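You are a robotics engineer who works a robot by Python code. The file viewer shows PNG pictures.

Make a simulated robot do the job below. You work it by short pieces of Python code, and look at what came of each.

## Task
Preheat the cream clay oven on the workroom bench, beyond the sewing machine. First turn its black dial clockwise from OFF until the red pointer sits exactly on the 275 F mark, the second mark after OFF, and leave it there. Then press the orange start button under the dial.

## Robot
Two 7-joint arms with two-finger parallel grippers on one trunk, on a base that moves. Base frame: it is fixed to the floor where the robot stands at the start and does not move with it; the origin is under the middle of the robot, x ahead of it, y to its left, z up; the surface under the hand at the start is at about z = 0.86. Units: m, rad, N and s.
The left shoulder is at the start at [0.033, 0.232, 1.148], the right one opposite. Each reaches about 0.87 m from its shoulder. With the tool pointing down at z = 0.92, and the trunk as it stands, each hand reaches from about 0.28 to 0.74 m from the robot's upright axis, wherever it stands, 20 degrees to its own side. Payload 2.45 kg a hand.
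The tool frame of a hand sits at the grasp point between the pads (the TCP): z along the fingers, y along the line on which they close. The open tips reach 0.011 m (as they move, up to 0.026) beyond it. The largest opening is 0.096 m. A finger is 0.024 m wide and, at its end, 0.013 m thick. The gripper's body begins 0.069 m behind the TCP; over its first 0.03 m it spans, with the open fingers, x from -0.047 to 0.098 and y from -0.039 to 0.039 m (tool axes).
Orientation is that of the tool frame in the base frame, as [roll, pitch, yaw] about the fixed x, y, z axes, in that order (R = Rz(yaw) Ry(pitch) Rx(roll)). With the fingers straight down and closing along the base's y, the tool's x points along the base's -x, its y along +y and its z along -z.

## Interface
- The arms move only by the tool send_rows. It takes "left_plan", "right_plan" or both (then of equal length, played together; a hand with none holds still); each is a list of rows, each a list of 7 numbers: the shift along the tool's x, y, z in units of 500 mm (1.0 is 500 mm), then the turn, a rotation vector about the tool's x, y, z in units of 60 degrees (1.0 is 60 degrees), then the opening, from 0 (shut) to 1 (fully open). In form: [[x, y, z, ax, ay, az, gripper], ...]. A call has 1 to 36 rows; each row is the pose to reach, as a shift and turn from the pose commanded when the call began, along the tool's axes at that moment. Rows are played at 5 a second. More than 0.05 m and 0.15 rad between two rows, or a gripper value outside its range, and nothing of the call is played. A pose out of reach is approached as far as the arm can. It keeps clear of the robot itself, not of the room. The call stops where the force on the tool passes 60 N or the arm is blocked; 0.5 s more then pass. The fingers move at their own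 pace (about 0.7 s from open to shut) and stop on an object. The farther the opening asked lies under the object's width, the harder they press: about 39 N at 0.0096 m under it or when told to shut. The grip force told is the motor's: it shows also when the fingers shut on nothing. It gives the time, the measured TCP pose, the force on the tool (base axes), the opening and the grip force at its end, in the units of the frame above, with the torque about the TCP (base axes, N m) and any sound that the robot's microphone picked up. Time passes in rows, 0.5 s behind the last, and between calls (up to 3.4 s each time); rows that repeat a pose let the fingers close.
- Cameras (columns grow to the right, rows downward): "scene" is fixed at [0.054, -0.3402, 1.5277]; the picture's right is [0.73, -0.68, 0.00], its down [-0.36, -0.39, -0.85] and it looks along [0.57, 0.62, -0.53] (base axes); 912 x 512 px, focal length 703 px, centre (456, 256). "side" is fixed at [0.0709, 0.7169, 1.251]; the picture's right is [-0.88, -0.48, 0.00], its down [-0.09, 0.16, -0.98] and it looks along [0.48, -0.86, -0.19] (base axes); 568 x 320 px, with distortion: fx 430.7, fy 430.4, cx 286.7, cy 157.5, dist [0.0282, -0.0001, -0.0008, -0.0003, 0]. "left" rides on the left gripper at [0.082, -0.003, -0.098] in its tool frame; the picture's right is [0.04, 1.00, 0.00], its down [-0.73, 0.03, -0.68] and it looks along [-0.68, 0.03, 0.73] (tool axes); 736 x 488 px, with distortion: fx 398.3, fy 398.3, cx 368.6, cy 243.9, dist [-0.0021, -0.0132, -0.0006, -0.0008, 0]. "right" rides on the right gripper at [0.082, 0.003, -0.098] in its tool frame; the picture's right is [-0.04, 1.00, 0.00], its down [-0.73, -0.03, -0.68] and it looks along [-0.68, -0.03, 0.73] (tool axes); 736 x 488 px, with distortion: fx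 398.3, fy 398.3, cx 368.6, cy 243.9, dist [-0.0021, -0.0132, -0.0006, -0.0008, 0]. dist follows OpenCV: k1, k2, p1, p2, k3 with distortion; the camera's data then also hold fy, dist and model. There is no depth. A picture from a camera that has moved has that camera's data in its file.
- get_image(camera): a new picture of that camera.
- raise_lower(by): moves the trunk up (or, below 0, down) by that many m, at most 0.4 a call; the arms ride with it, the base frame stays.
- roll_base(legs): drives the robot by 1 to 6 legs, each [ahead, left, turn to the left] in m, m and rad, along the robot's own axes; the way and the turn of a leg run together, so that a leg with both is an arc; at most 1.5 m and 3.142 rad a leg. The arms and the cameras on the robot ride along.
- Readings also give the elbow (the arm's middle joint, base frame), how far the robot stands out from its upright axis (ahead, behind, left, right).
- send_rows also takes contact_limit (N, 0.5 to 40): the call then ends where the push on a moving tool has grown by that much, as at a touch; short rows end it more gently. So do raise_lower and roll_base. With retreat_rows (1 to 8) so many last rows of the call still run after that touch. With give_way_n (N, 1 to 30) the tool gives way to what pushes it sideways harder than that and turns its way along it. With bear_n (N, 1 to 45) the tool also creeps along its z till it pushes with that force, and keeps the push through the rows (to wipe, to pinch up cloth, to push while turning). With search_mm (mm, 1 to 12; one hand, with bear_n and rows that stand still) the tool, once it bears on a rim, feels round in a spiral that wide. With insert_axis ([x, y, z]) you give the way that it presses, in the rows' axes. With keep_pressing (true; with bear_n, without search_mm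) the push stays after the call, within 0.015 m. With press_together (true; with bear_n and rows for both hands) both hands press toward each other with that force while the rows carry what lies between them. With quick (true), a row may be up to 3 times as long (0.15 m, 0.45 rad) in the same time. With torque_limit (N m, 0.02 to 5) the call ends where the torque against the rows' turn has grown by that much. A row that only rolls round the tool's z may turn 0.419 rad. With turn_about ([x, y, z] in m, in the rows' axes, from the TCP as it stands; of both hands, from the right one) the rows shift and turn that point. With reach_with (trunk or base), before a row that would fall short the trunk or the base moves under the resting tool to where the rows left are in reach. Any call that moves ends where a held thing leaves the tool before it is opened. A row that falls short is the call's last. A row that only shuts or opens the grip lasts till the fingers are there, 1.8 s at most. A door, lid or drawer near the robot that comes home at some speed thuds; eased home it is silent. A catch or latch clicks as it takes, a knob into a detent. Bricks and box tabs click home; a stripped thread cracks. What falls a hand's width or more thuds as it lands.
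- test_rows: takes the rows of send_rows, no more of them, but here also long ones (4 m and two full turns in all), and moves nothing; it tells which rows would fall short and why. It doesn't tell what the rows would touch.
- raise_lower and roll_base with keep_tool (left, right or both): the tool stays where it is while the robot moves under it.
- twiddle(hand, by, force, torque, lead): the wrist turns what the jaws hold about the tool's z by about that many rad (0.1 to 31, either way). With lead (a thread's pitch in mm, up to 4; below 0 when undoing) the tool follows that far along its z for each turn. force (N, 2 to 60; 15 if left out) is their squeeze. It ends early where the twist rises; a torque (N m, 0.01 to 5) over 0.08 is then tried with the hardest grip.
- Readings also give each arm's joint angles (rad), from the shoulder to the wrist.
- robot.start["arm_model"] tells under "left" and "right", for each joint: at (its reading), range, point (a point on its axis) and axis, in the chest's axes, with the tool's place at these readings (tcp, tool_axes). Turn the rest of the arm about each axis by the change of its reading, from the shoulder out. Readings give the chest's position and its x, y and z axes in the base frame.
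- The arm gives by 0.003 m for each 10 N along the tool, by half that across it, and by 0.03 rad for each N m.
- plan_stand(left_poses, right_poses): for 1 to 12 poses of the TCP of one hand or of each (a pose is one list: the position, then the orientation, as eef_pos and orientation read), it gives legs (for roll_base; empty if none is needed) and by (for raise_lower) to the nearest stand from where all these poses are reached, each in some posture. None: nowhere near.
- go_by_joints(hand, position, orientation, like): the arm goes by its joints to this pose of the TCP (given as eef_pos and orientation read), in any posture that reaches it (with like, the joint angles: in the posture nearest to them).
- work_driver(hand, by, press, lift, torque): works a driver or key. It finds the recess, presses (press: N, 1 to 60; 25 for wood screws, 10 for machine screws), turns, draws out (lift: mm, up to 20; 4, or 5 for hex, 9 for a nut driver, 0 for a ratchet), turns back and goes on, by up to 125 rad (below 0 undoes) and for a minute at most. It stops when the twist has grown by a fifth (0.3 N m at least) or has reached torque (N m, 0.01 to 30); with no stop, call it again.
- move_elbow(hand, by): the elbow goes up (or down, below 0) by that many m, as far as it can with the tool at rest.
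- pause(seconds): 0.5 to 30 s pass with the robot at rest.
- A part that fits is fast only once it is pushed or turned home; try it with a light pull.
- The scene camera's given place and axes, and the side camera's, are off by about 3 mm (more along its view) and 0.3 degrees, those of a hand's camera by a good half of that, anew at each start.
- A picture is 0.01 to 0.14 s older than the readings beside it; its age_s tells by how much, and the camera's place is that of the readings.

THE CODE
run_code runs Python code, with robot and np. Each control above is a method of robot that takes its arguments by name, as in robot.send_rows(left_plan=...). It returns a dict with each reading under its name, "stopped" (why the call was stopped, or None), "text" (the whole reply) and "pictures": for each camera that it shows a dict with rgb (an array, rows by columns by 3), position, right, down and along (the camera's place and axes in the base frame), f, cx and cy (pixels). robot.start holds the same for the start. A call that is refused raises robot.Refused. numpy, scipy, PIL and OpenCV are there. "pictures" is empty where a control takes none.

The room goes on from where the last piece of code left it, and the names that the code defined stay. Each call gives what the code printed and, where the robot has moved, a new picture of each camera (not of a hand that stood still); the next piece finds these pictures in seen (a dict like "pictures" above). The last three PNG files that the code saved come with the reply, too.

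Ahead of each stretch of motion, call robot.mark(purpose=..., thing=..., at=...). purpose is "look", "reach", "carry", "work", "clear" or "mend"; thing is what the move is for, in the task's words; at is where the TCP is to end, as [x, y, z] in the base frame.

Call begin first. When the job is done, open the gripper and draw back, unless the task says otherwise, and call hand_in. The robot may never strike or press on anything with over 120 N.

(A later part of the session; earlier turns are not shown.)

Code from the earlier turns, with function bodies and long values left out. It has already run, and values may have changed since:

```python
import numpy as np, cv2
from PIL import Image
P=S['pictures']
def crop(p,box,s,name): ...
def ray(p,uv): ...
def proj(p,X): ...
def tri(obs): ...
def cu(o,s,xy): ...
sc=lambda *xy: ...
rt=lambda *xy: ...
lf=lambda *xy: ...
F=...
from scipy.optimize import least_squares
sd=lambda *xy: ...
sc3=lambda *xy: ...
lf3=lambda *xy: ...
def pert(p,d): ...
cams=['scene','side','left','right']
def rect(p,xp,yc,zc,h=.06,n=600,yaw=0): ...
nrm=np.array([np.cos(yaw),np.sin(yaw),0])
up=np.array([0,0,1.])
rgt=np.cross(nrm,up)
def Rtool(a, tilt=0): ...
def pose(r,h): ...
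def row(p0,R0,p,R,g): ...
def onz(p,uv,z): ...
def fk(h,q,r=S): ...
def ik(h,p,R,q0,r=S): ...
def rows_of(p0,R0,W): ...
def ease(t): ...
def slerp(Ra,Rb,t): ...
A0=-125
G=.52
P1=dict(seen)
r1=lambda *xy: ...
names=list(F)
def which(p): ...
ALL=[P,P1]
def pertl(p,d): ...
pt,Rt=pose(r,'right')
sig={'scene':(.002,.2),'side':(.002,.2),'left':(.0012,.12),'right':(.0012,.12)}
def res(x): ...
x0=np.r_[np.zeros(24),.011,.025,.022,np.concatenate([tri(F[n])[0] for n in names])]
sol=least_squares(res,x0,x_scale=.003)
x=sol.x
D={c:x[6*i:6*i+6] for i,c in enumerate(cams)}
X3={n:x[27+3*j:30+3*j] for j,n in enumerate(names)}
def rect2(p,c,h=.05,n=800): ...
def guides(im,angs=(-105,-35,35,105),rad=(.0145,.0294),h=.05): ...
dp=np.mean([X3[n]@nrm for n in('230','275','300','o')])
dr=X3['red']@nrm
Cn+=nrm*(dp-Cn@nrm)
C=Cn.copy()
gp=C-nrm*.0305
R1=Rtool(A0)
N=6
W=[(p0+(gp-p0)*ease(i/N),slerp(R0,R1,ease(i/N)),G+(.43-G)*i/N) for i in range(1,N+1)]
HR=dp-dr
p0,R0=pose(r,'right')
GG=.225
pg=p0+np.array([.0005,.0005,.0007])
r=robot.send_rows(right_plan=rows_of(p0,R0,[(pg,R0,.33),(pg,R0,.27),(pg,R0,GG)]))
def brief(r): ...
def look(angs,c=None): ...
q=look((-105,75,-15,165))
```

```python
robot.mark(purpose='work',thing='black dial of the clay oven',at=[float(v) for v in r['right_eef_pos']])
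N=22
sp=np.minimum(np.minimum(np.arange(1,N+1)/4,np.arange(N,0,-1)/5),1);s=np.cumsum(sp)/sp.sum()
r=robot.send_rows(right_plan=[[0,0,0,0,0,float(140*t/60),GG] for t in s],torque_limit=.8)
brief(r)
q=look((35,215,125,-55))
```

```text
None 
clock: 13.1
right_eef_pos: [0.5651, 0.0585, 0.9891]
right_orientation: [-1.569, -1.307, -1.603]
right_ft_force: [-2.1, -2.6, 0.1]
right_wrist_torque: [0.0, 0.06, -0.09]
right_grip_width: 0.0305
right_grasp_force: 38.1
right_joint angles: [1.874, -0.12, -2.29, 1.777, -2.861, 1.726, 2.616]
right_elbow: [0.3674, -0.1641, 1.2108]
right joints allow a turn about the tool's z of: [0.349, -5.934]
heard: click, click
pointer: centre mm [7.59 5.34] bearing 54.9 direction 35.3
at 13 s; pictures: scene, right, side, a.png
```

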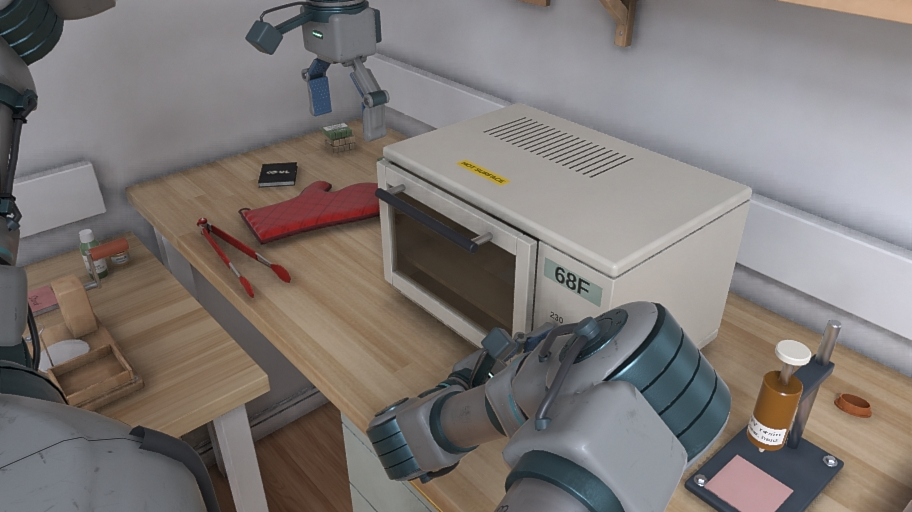

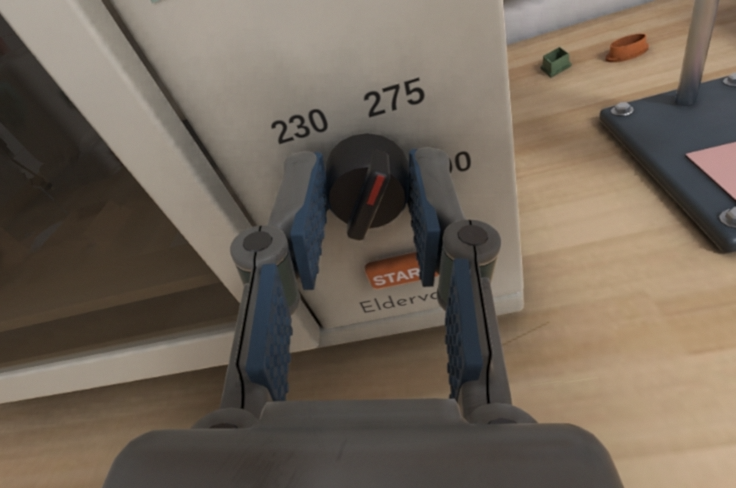

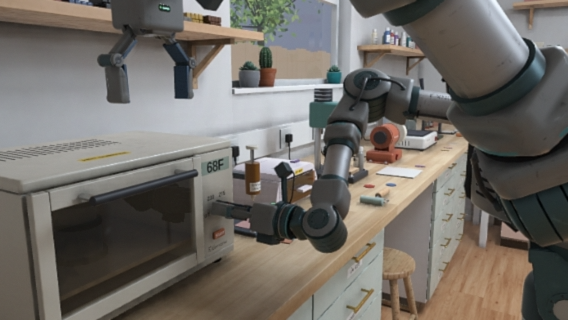

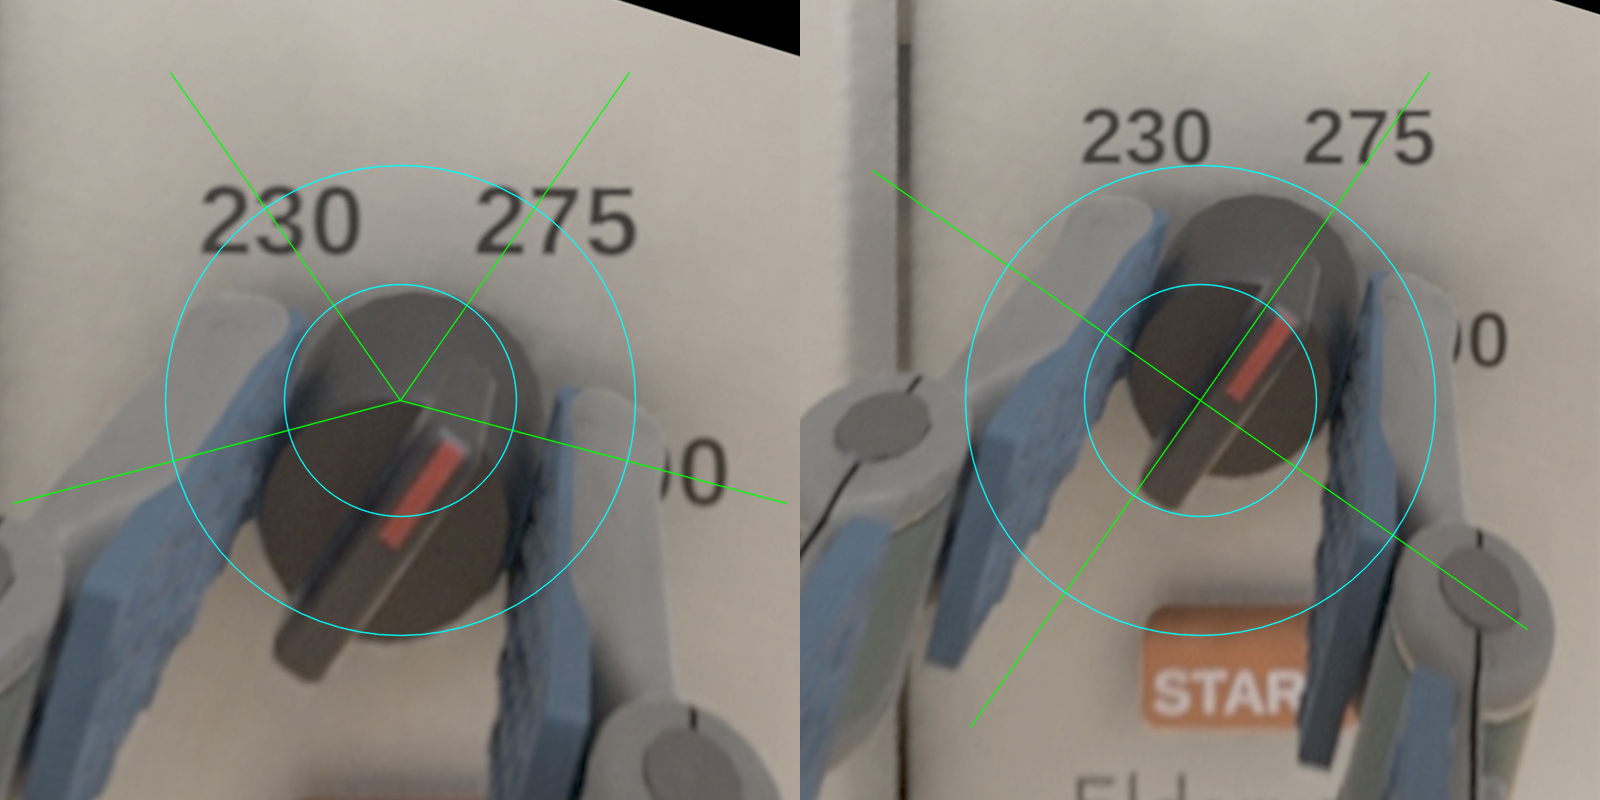

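```python
p0,R0=pose(r,'right')
C=np.array([0.5959,0.0572,0.9895]);kt=np.array([.010,0,.025]);R1=Rtool(0,20)
K0=p0+R0@kt;d0=(C-K0)@nrm;z0=(K0-C)@up;s0=(K0-C)@rgt;print(d0,z0,s0)
path=[(d0,z0,.47,0),(d0+.004,z0,.47,0),(d0+.013,z0,.47,0),(.030,.009,.47,.03),(.039,.003,.42,.15),(.044,-.007,.28,.35),(.044,-.020,.14,.55),(.040,-.034,0,.75),(.033,-.046,0,.9),(.025,-.052,0,.98),(.020,-.053,0,1)]
W=[]
for d,z,g_,t in path:
    R=slerp(R0,R1,t);W.append((C-nrm*d+up*z+rgt*s0*(1-t)-R@kt,R,g_))
rows=rows_of(p0,R0,W);rows[0]=[0,0,0,0,0,0,.47]
t=robot.test_rows(right_plan=rows+rows_of(p0,R0,[(W[-1][0]+nrm*.02,R1,0)]))['text'];print(t)
if 'every row' in t:
    robot.mark(purpose='clear',thing='black dial of the clay oven',at=[float(v) for v in p0])
    r=robot.send_rows(right_plan=rows[:1]);brief(r)
    q=look((35,215,125,-55))
```

```text
0.005824807598680403 0.009265780231719978 0.0022593866164341394
every row is in reach
None 
clock: 14.2
right_eef_pos: [0.5656, 0.0591, 0.9916]
right_orientation: [-1.549, -1.31, -1.624]
right_ft_force: [0.1, -0.3, -0.5]
right_mean force: [-1.29, -1.41, -2.39]
right_wrist_torque: [0.0, 0.02, 0.0]
right_grip_width: 0.0452
right_grasp_force: 0.1
right_joint angles: [1.876, -0.12, -2.292, 1.773, -2.862, 1.726, 2.613]
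right_elbow: [0.3643, -0.1689, 1.2117]
right joints allow a turn about the tool's z of: [0.349, -5.934]
pointer: centre mm [5.74 4.67] bearing 50.8 direction 34.3
at 14 s; pictures: scene, right, side, a.png
```

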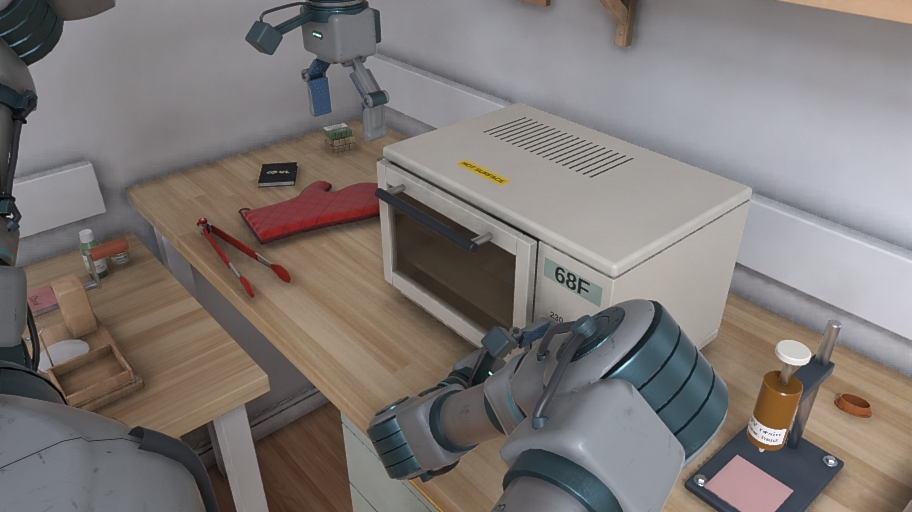

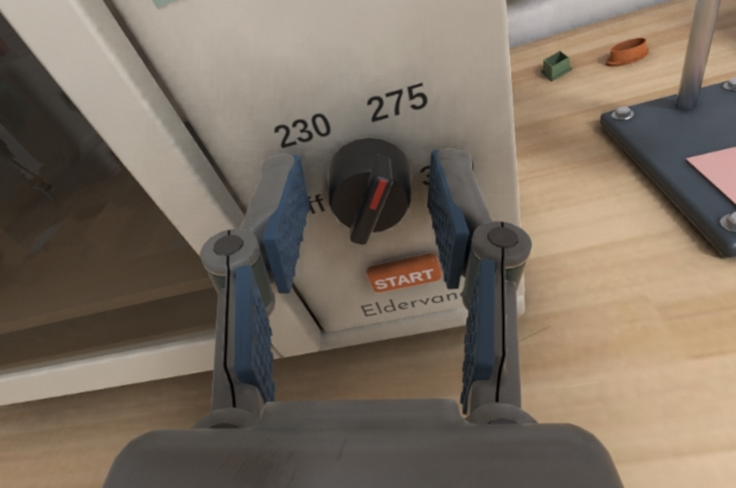

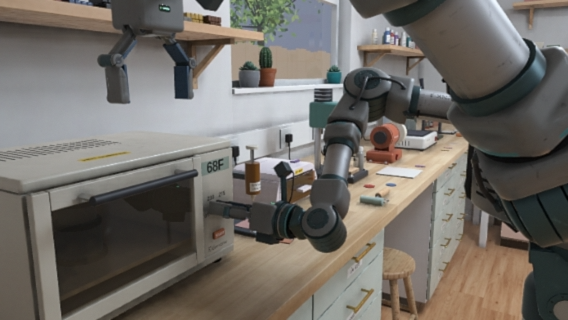

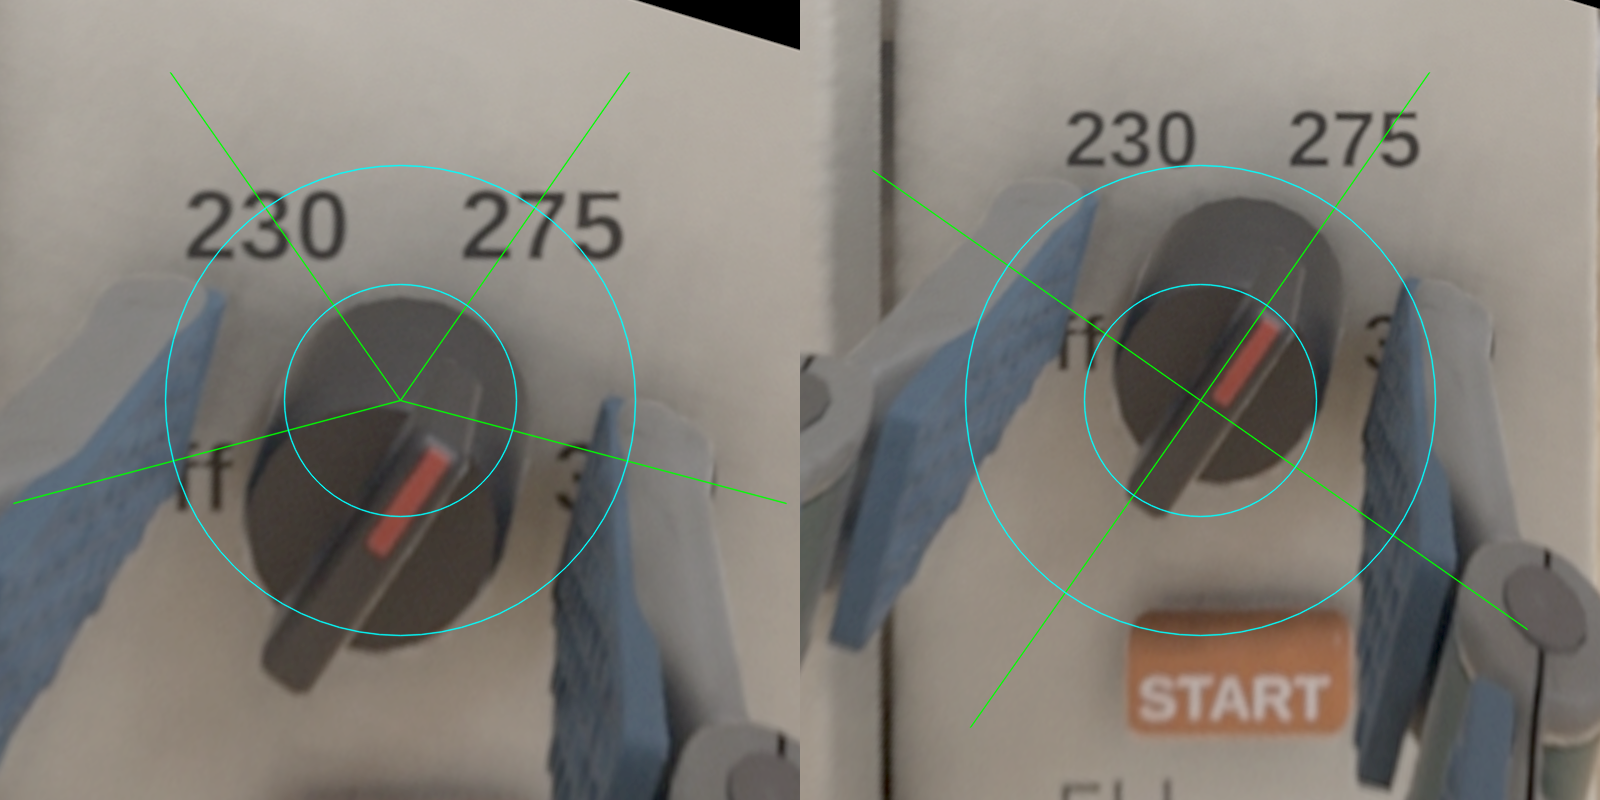

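```python
p0,R0=pose(r,'right')
W2=[(p+up*(.0015-.003*i/9),R,g_) for i,(p,R,g_) in enumerate(W[1:])]
robot.mark(purpose='reach',thing='orange start button',at=[float(v) for v in W2[-1][0]])
r=robot.send_rows(right_plan=rows_of(p0,R0,W2));brief(r)
pt,Rt=pose(r,'right');K=pt+Rt@kt;print('tip edge',K,'wanted TCP',W2[-1][0])
q=pertl(robot.get_image(camera='right')['pictures']['right'],D['right'])
crop(q,(260,0,480,220),4,'a.png')
crop(robot.get_image(camera='side')['pictures']['side'],(190,170,340,280),7,'b.png')
print('tip now / at button in picture',((proj(q,[K,K+nrm*.013])-(260,0))*4+1.5).round())
```

```text
None 
clock: 16.5
right_eef_pos: [0.5499, 0.0591, 0.9341]
right_orientation: [3.134, -1.223, -0.024]
right_ft_force: [-0.5, 0.4, 0.6]
right_wrist_torque: [-0.01, 0.0, -0.03]
right_grip_width: 0.0
right_grasp_force: 30.1
right_joint angles: [1.89, -0.089, -2.244, 1.81, -2.609, 1.501, 2.32]
right_elbow: [0.3663, -0.1792, 1.2153]
right joints allow a turn about the tool's z of: [0.873, -1.396]
tip edge [0.57679844 0.05826444 0.93498083] wanted TCP [0.54901256 0.05873377 0.93415358]
tip now / at button in picture [[391. 614.]
 [391. 503.]]
at 17 s; pictures: scene, right, side, a.png, b.png
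```

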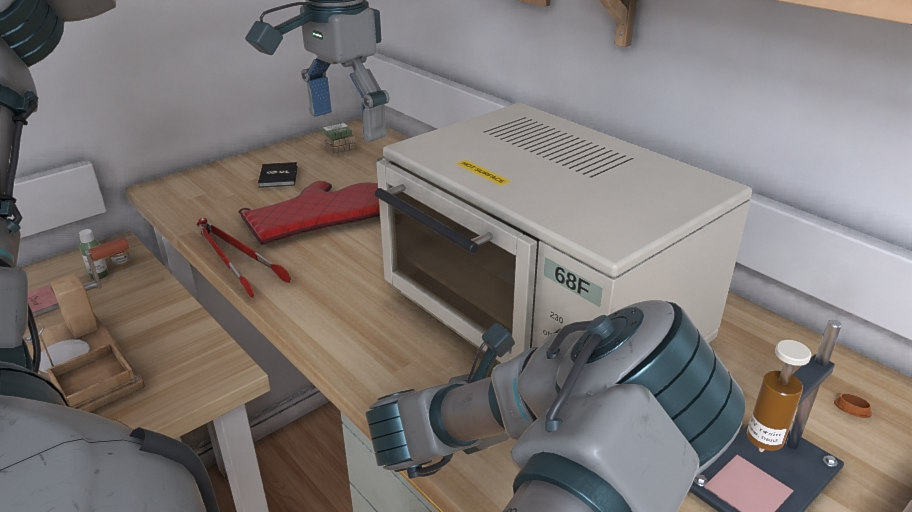

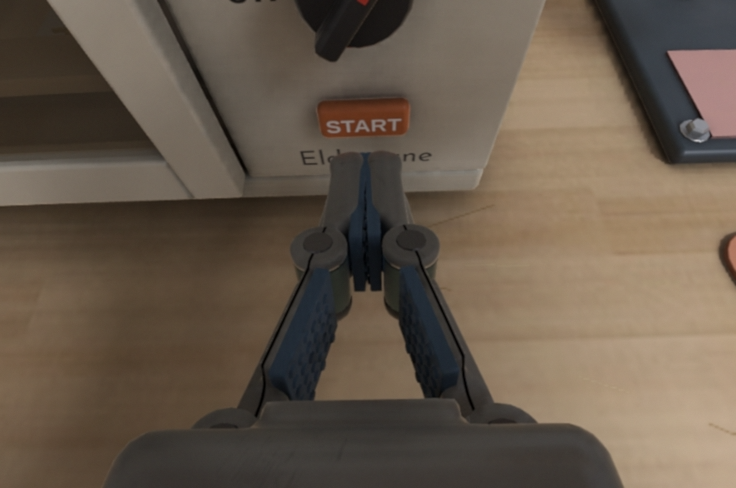

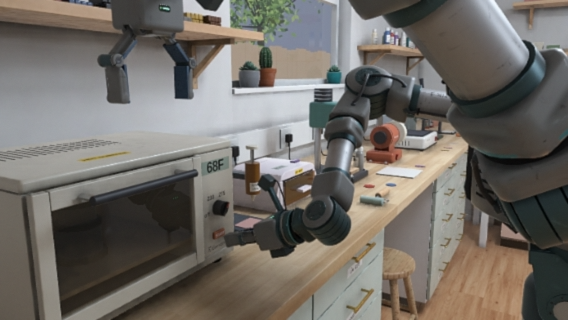

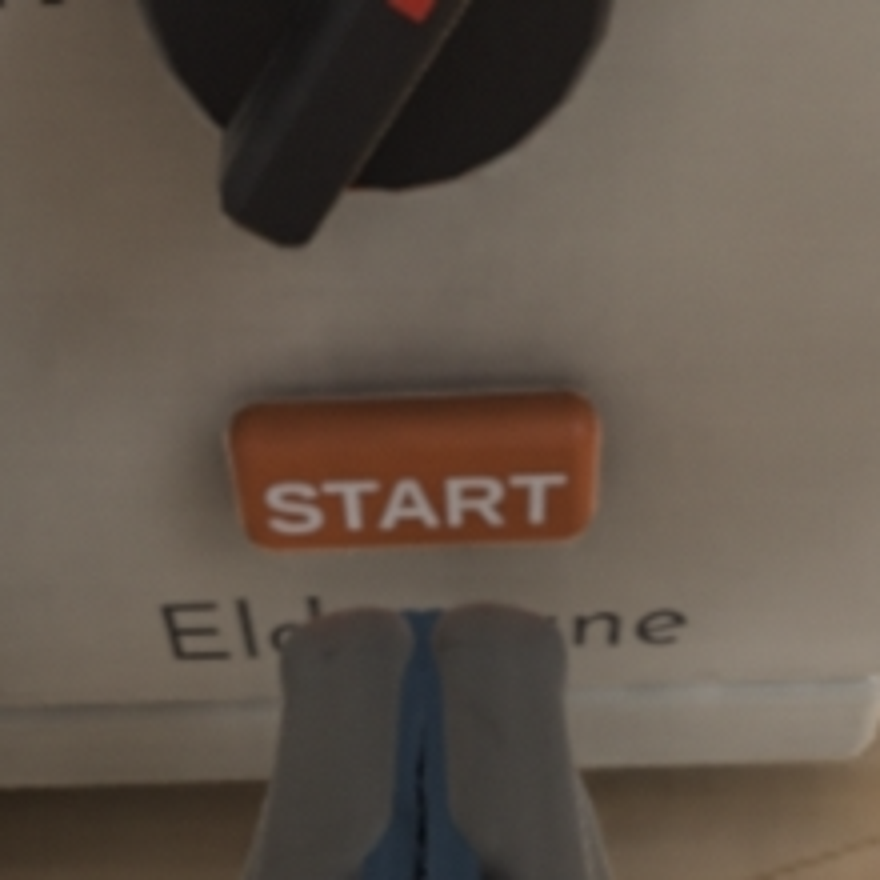

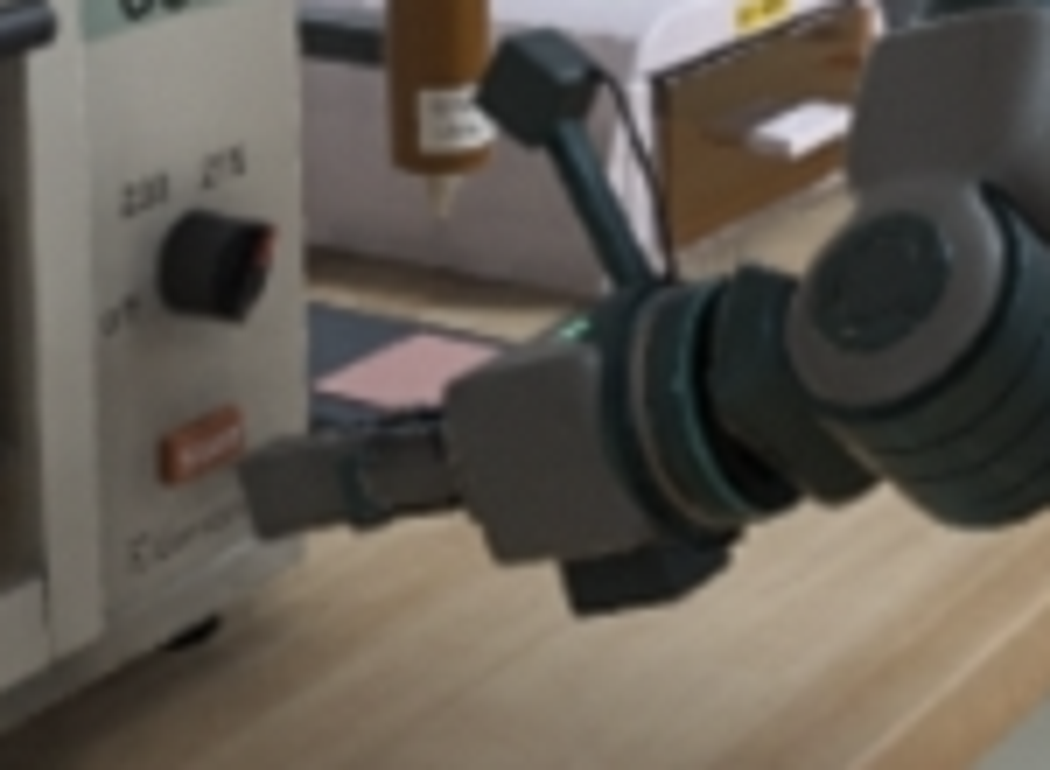

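```python
p0,R0=pose(r,'right')
ds=[.004,.008,.011,.0125,.014,.0153,.0166,.0178,.019,.020]
W=[(p0+nrm*d+up*.0007,R0,0) for d in ds]
robot.mark(purpose='work',thing='orange start button',at=[float(v) for v in p0+nrm*.016])
r=robot.send_rows(right_plan=rows_of(p0,R0,W),contact_limit=8);brief(r)
print('went in',(pose(r,'right')[0]-p0)@nrm)
crop(robot.get_image(camera='right')['pictures']['right'],(260,0,480,220),4,'a.png')
crop(robot.get_image(camera='scene')['pictures']['scene'],(370,150,650,360),4,'b.png')
```

```text
None 
clock: 18.8
right_eef_pos: [0.5671, 0.0581, 0.9349]
right_orientation: [3.137, -1.222, -0.028]
right_ft_force: [-2.9, -0.4, 0.6]
right_wrist_torque: [0.01, 0.03, -0.03]
right_grip_width: 0.0
right_grasp_force: 33.3
right_joint angles: [1.881, -0.08, -2.246, 1.756, -2.616, 1.452, 2.292]
right_elbow: [0.3694, -0.1826, 1.2128]
right joints allow a turn about the tool's z of: [1.047, -5.585]
heard: click
went in 0.017223499098074975
at 19 s; pictures: scene, right, side, a.png, b.png
```

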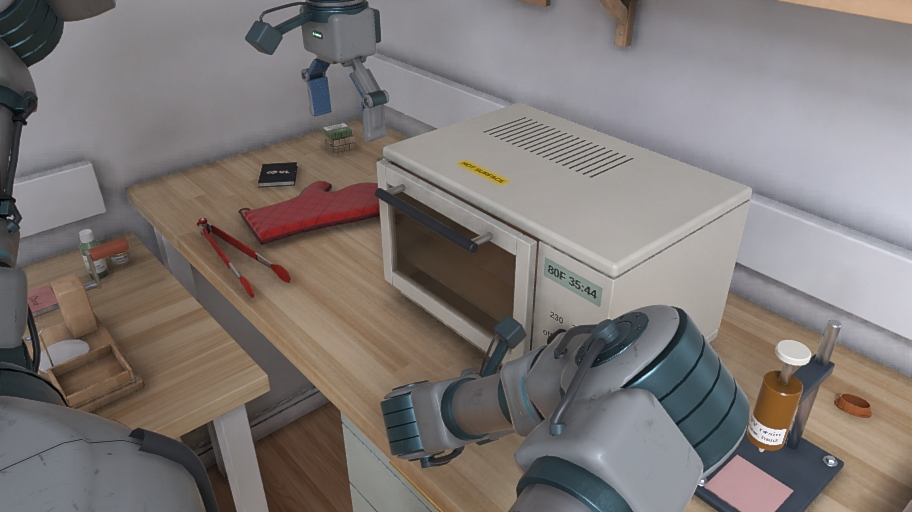

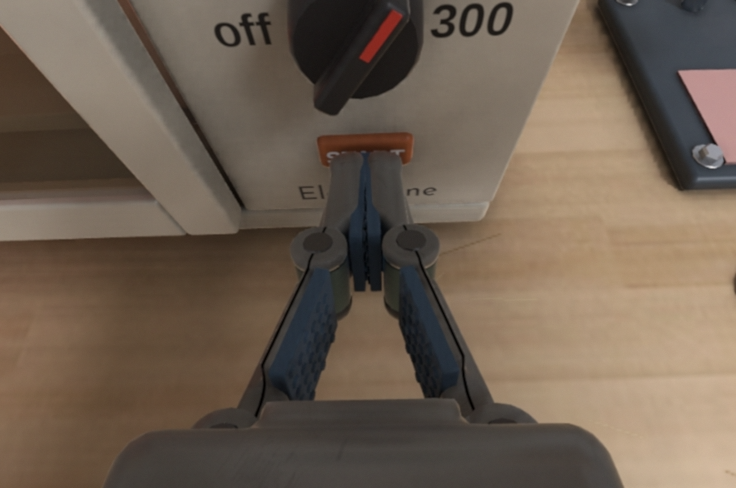

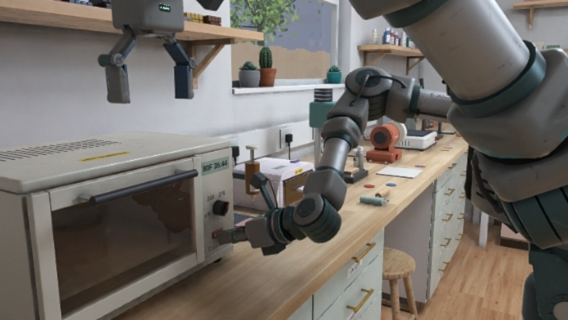

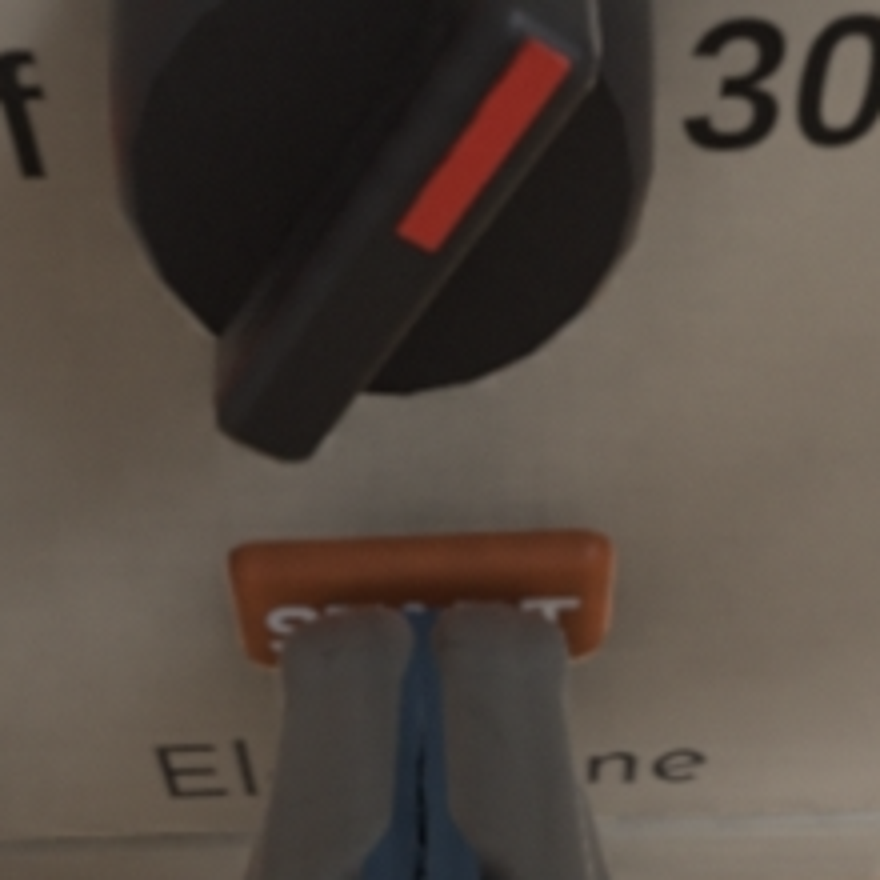

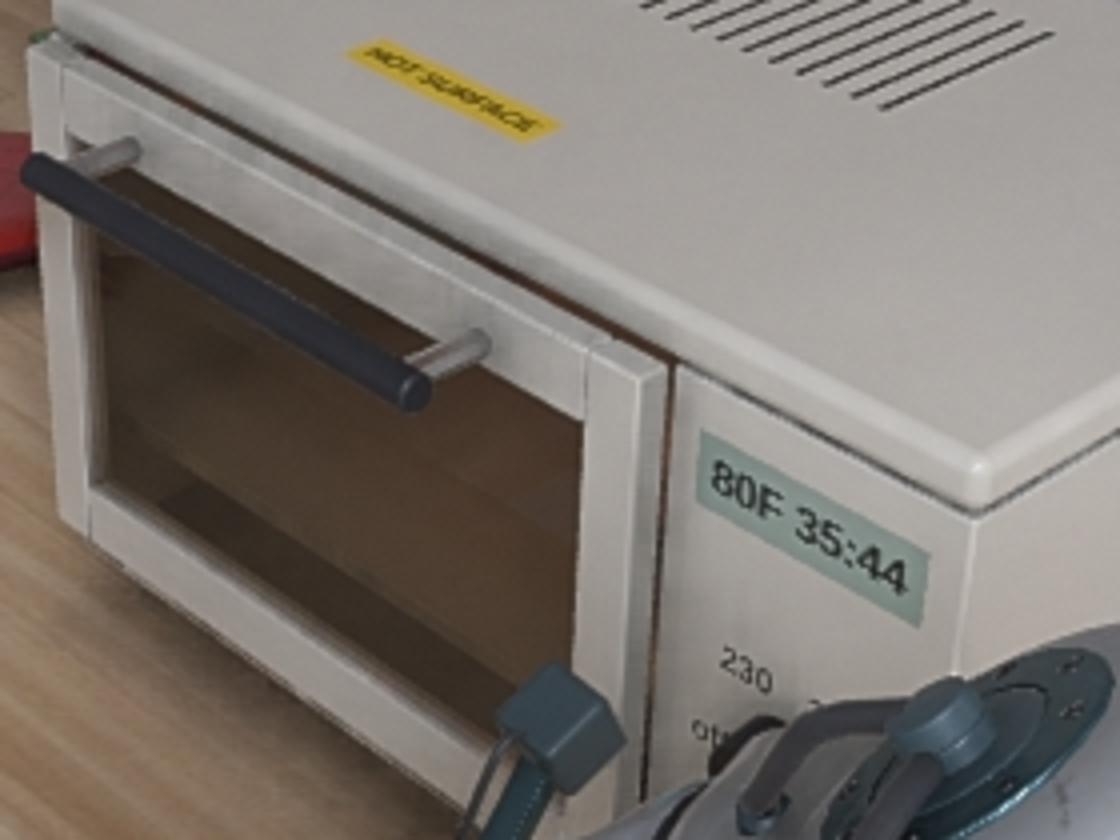

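```python
p0,R0=pose(r,'right');N=10
p1=p0-nrm*.07;p2=p0-nrm*.11+up*.10
W=[]
for i in range(1,N+1):
    t=ease(i/N);W.append(((1-t)**2*p0+2*t*(1-t)*p1+t*t*p2,R0,float(np.clip((i-3)/5,0,1))))
rows=rows_of(p0,R0,W);t=robot.test_rows(right_plan=rows)['text'];print(t)
if 'every row' in t:
    robot.mark(purpose='clear',thing='orange start button',at=[float(v) for v in p2])
    r=robot.send_rows(right_plan=rows);brief(r)
    crop(robot.get_image(camera='left')['pictures']['left'],(0,80,200,240),5,'a.png')
    crop(robot.get_image(camera='scene')['pictures']['scene'],(370,150,650,400),4,'b.png')
    crop(robot.get_image(camera='side')['pictures']['side'],(180,140,260,270),8,'c.png')
```

```text
every row is in reach
None 
clock: 21.0
right_eef_pos: [0.4601, 0.0621, 1.034]
right_orientation: [3.137, -1.216, -0.023]
right_ft_force: [0.1, 0.1, -1.1]
right_wrist_torque: [-0.04, -0.04, 0.01]
right_grip_width: 0.0958
right_grasp_force: 0.1
right_joint angles: [2.089, -0.056, -2.012, 2.119, -2.384, 1.717, 2.311]
right_elbow: [0.3463, -0.1852, 1.2839]
right joints allow a turn about the tool's z of: [1.222, -2.269]
at 21 s; pictures: scene, right, side, a.png, b.png, c.png
```

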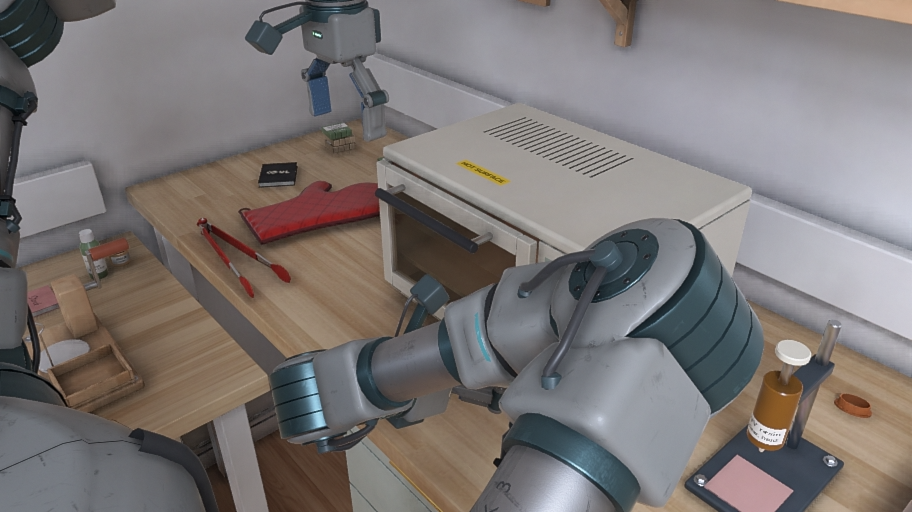

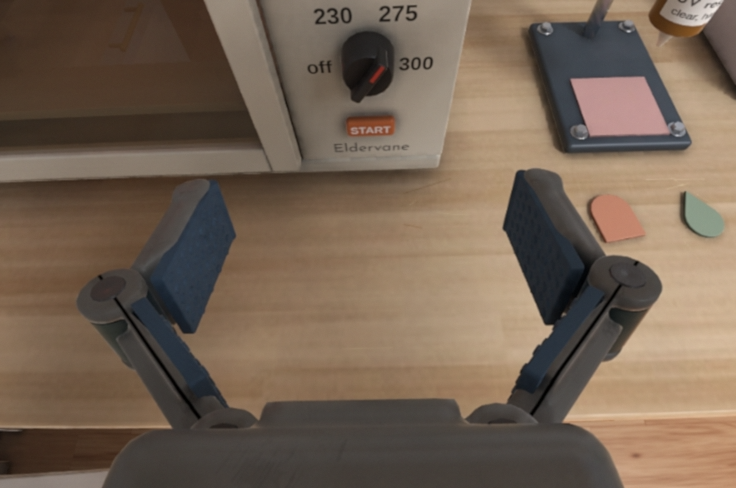

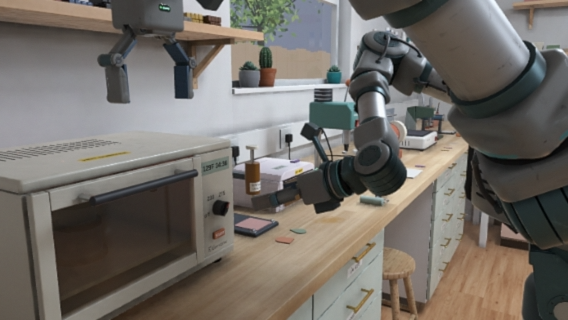

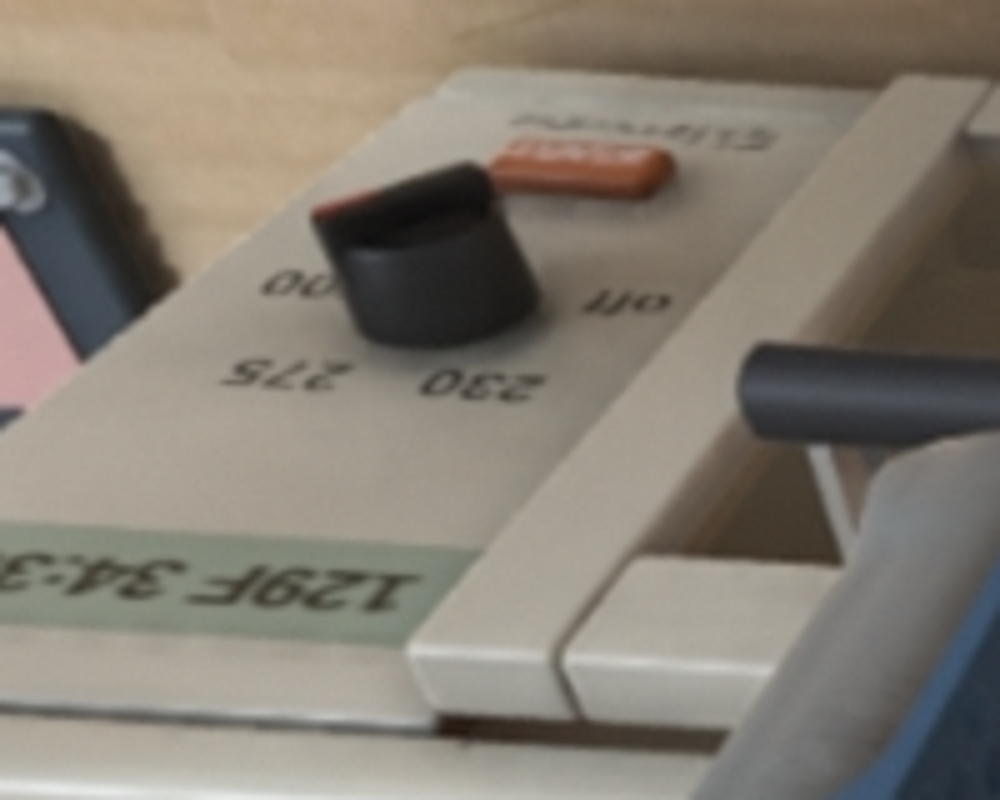

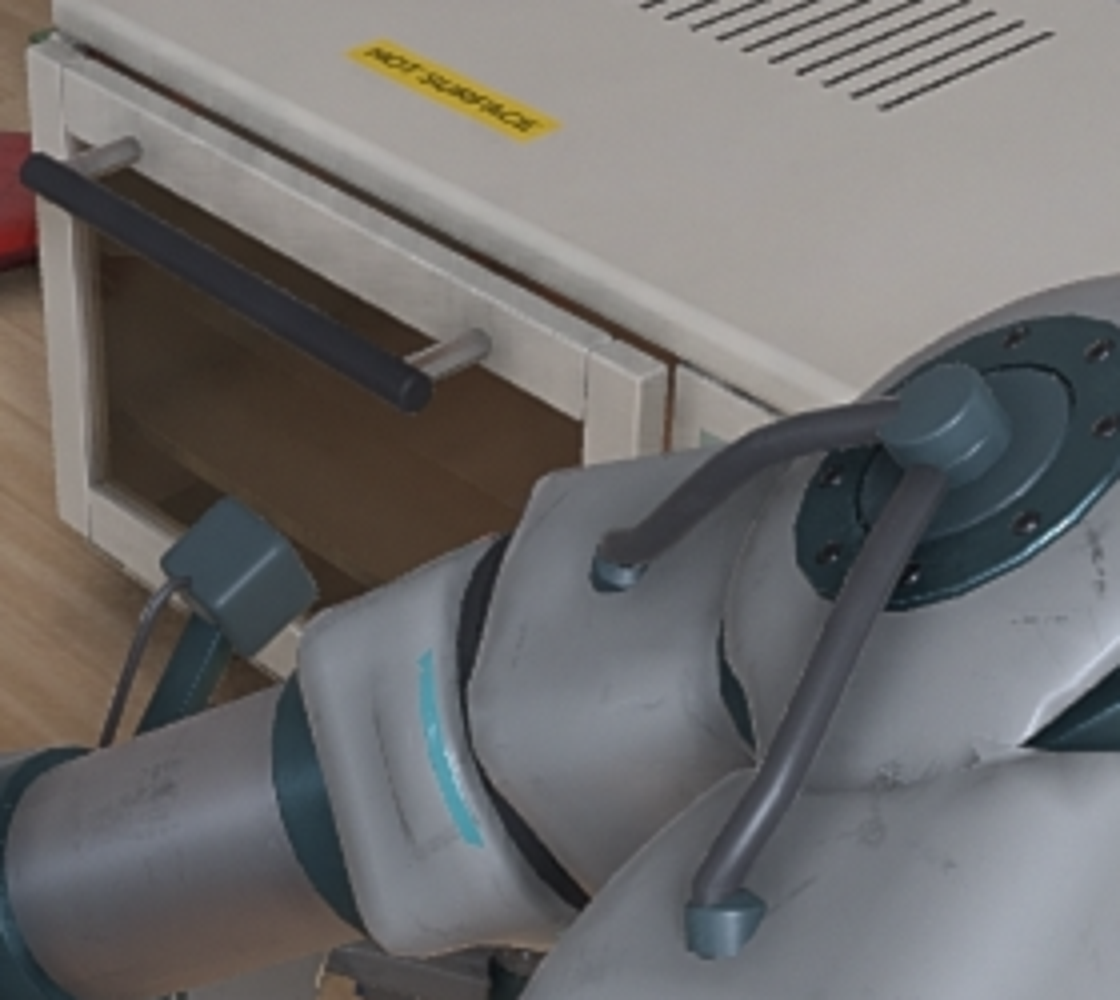

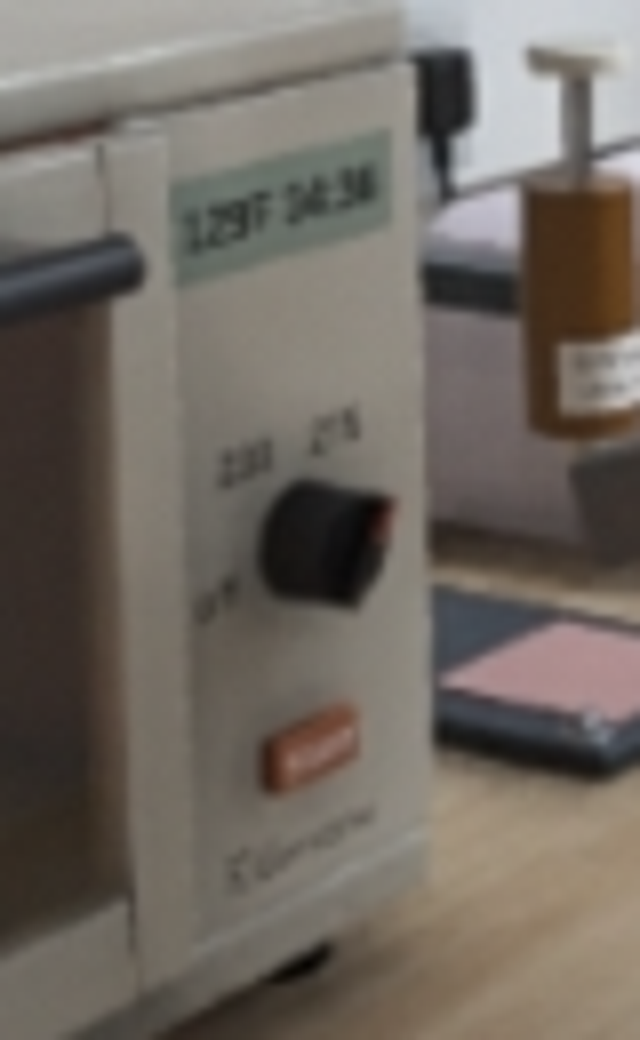

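```python
q=look((35,215,125,-55))
```

```text
pointer: centre mm [5.91 6.27] bearing 43.3 direction 34.0
at 21 s; pictures: a.png
```

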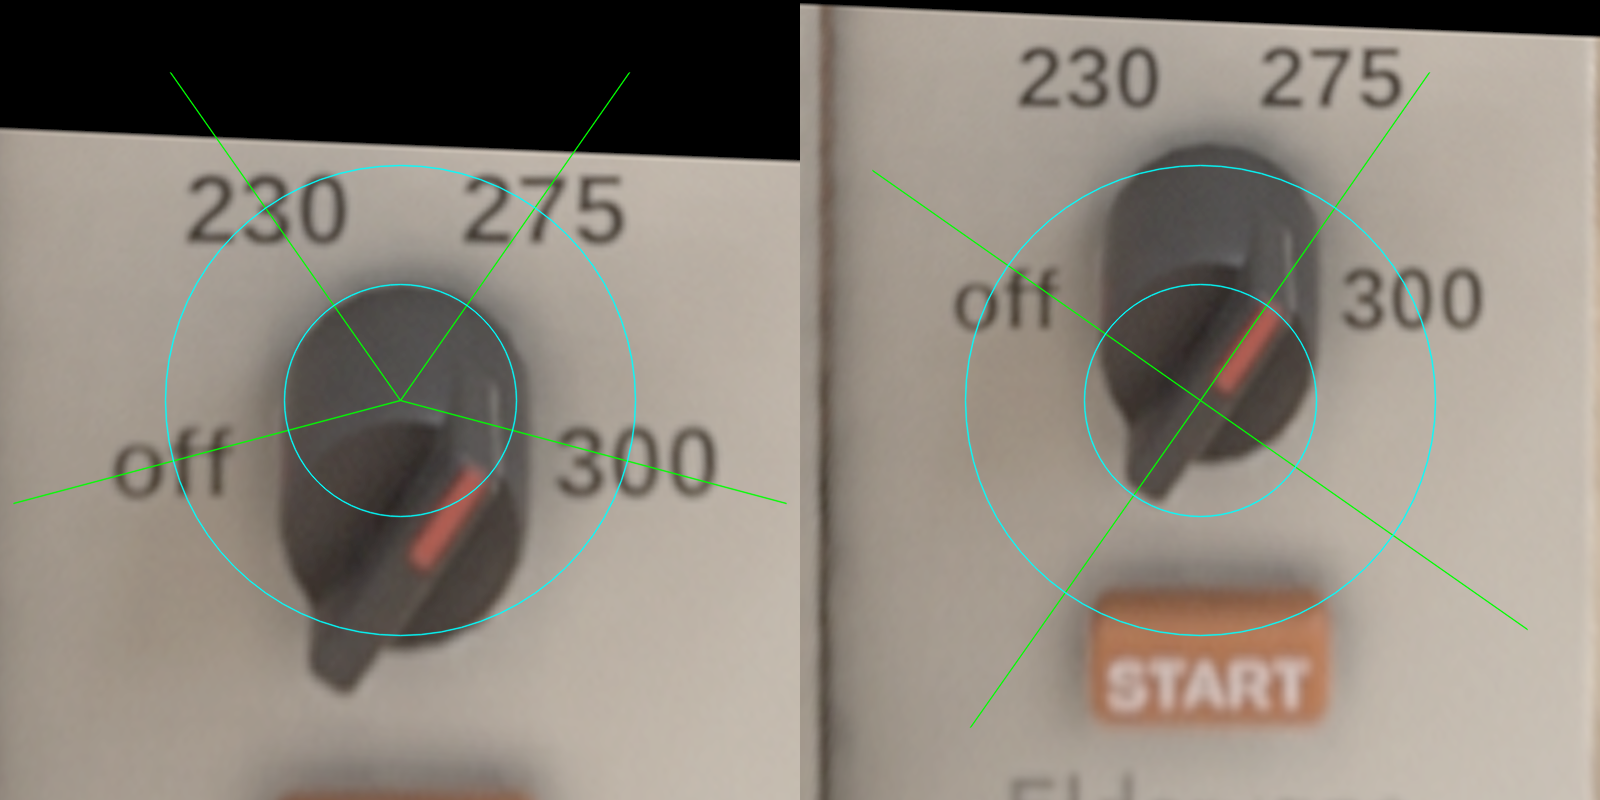

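Request:
hand_in()

```text
Handed in.
```

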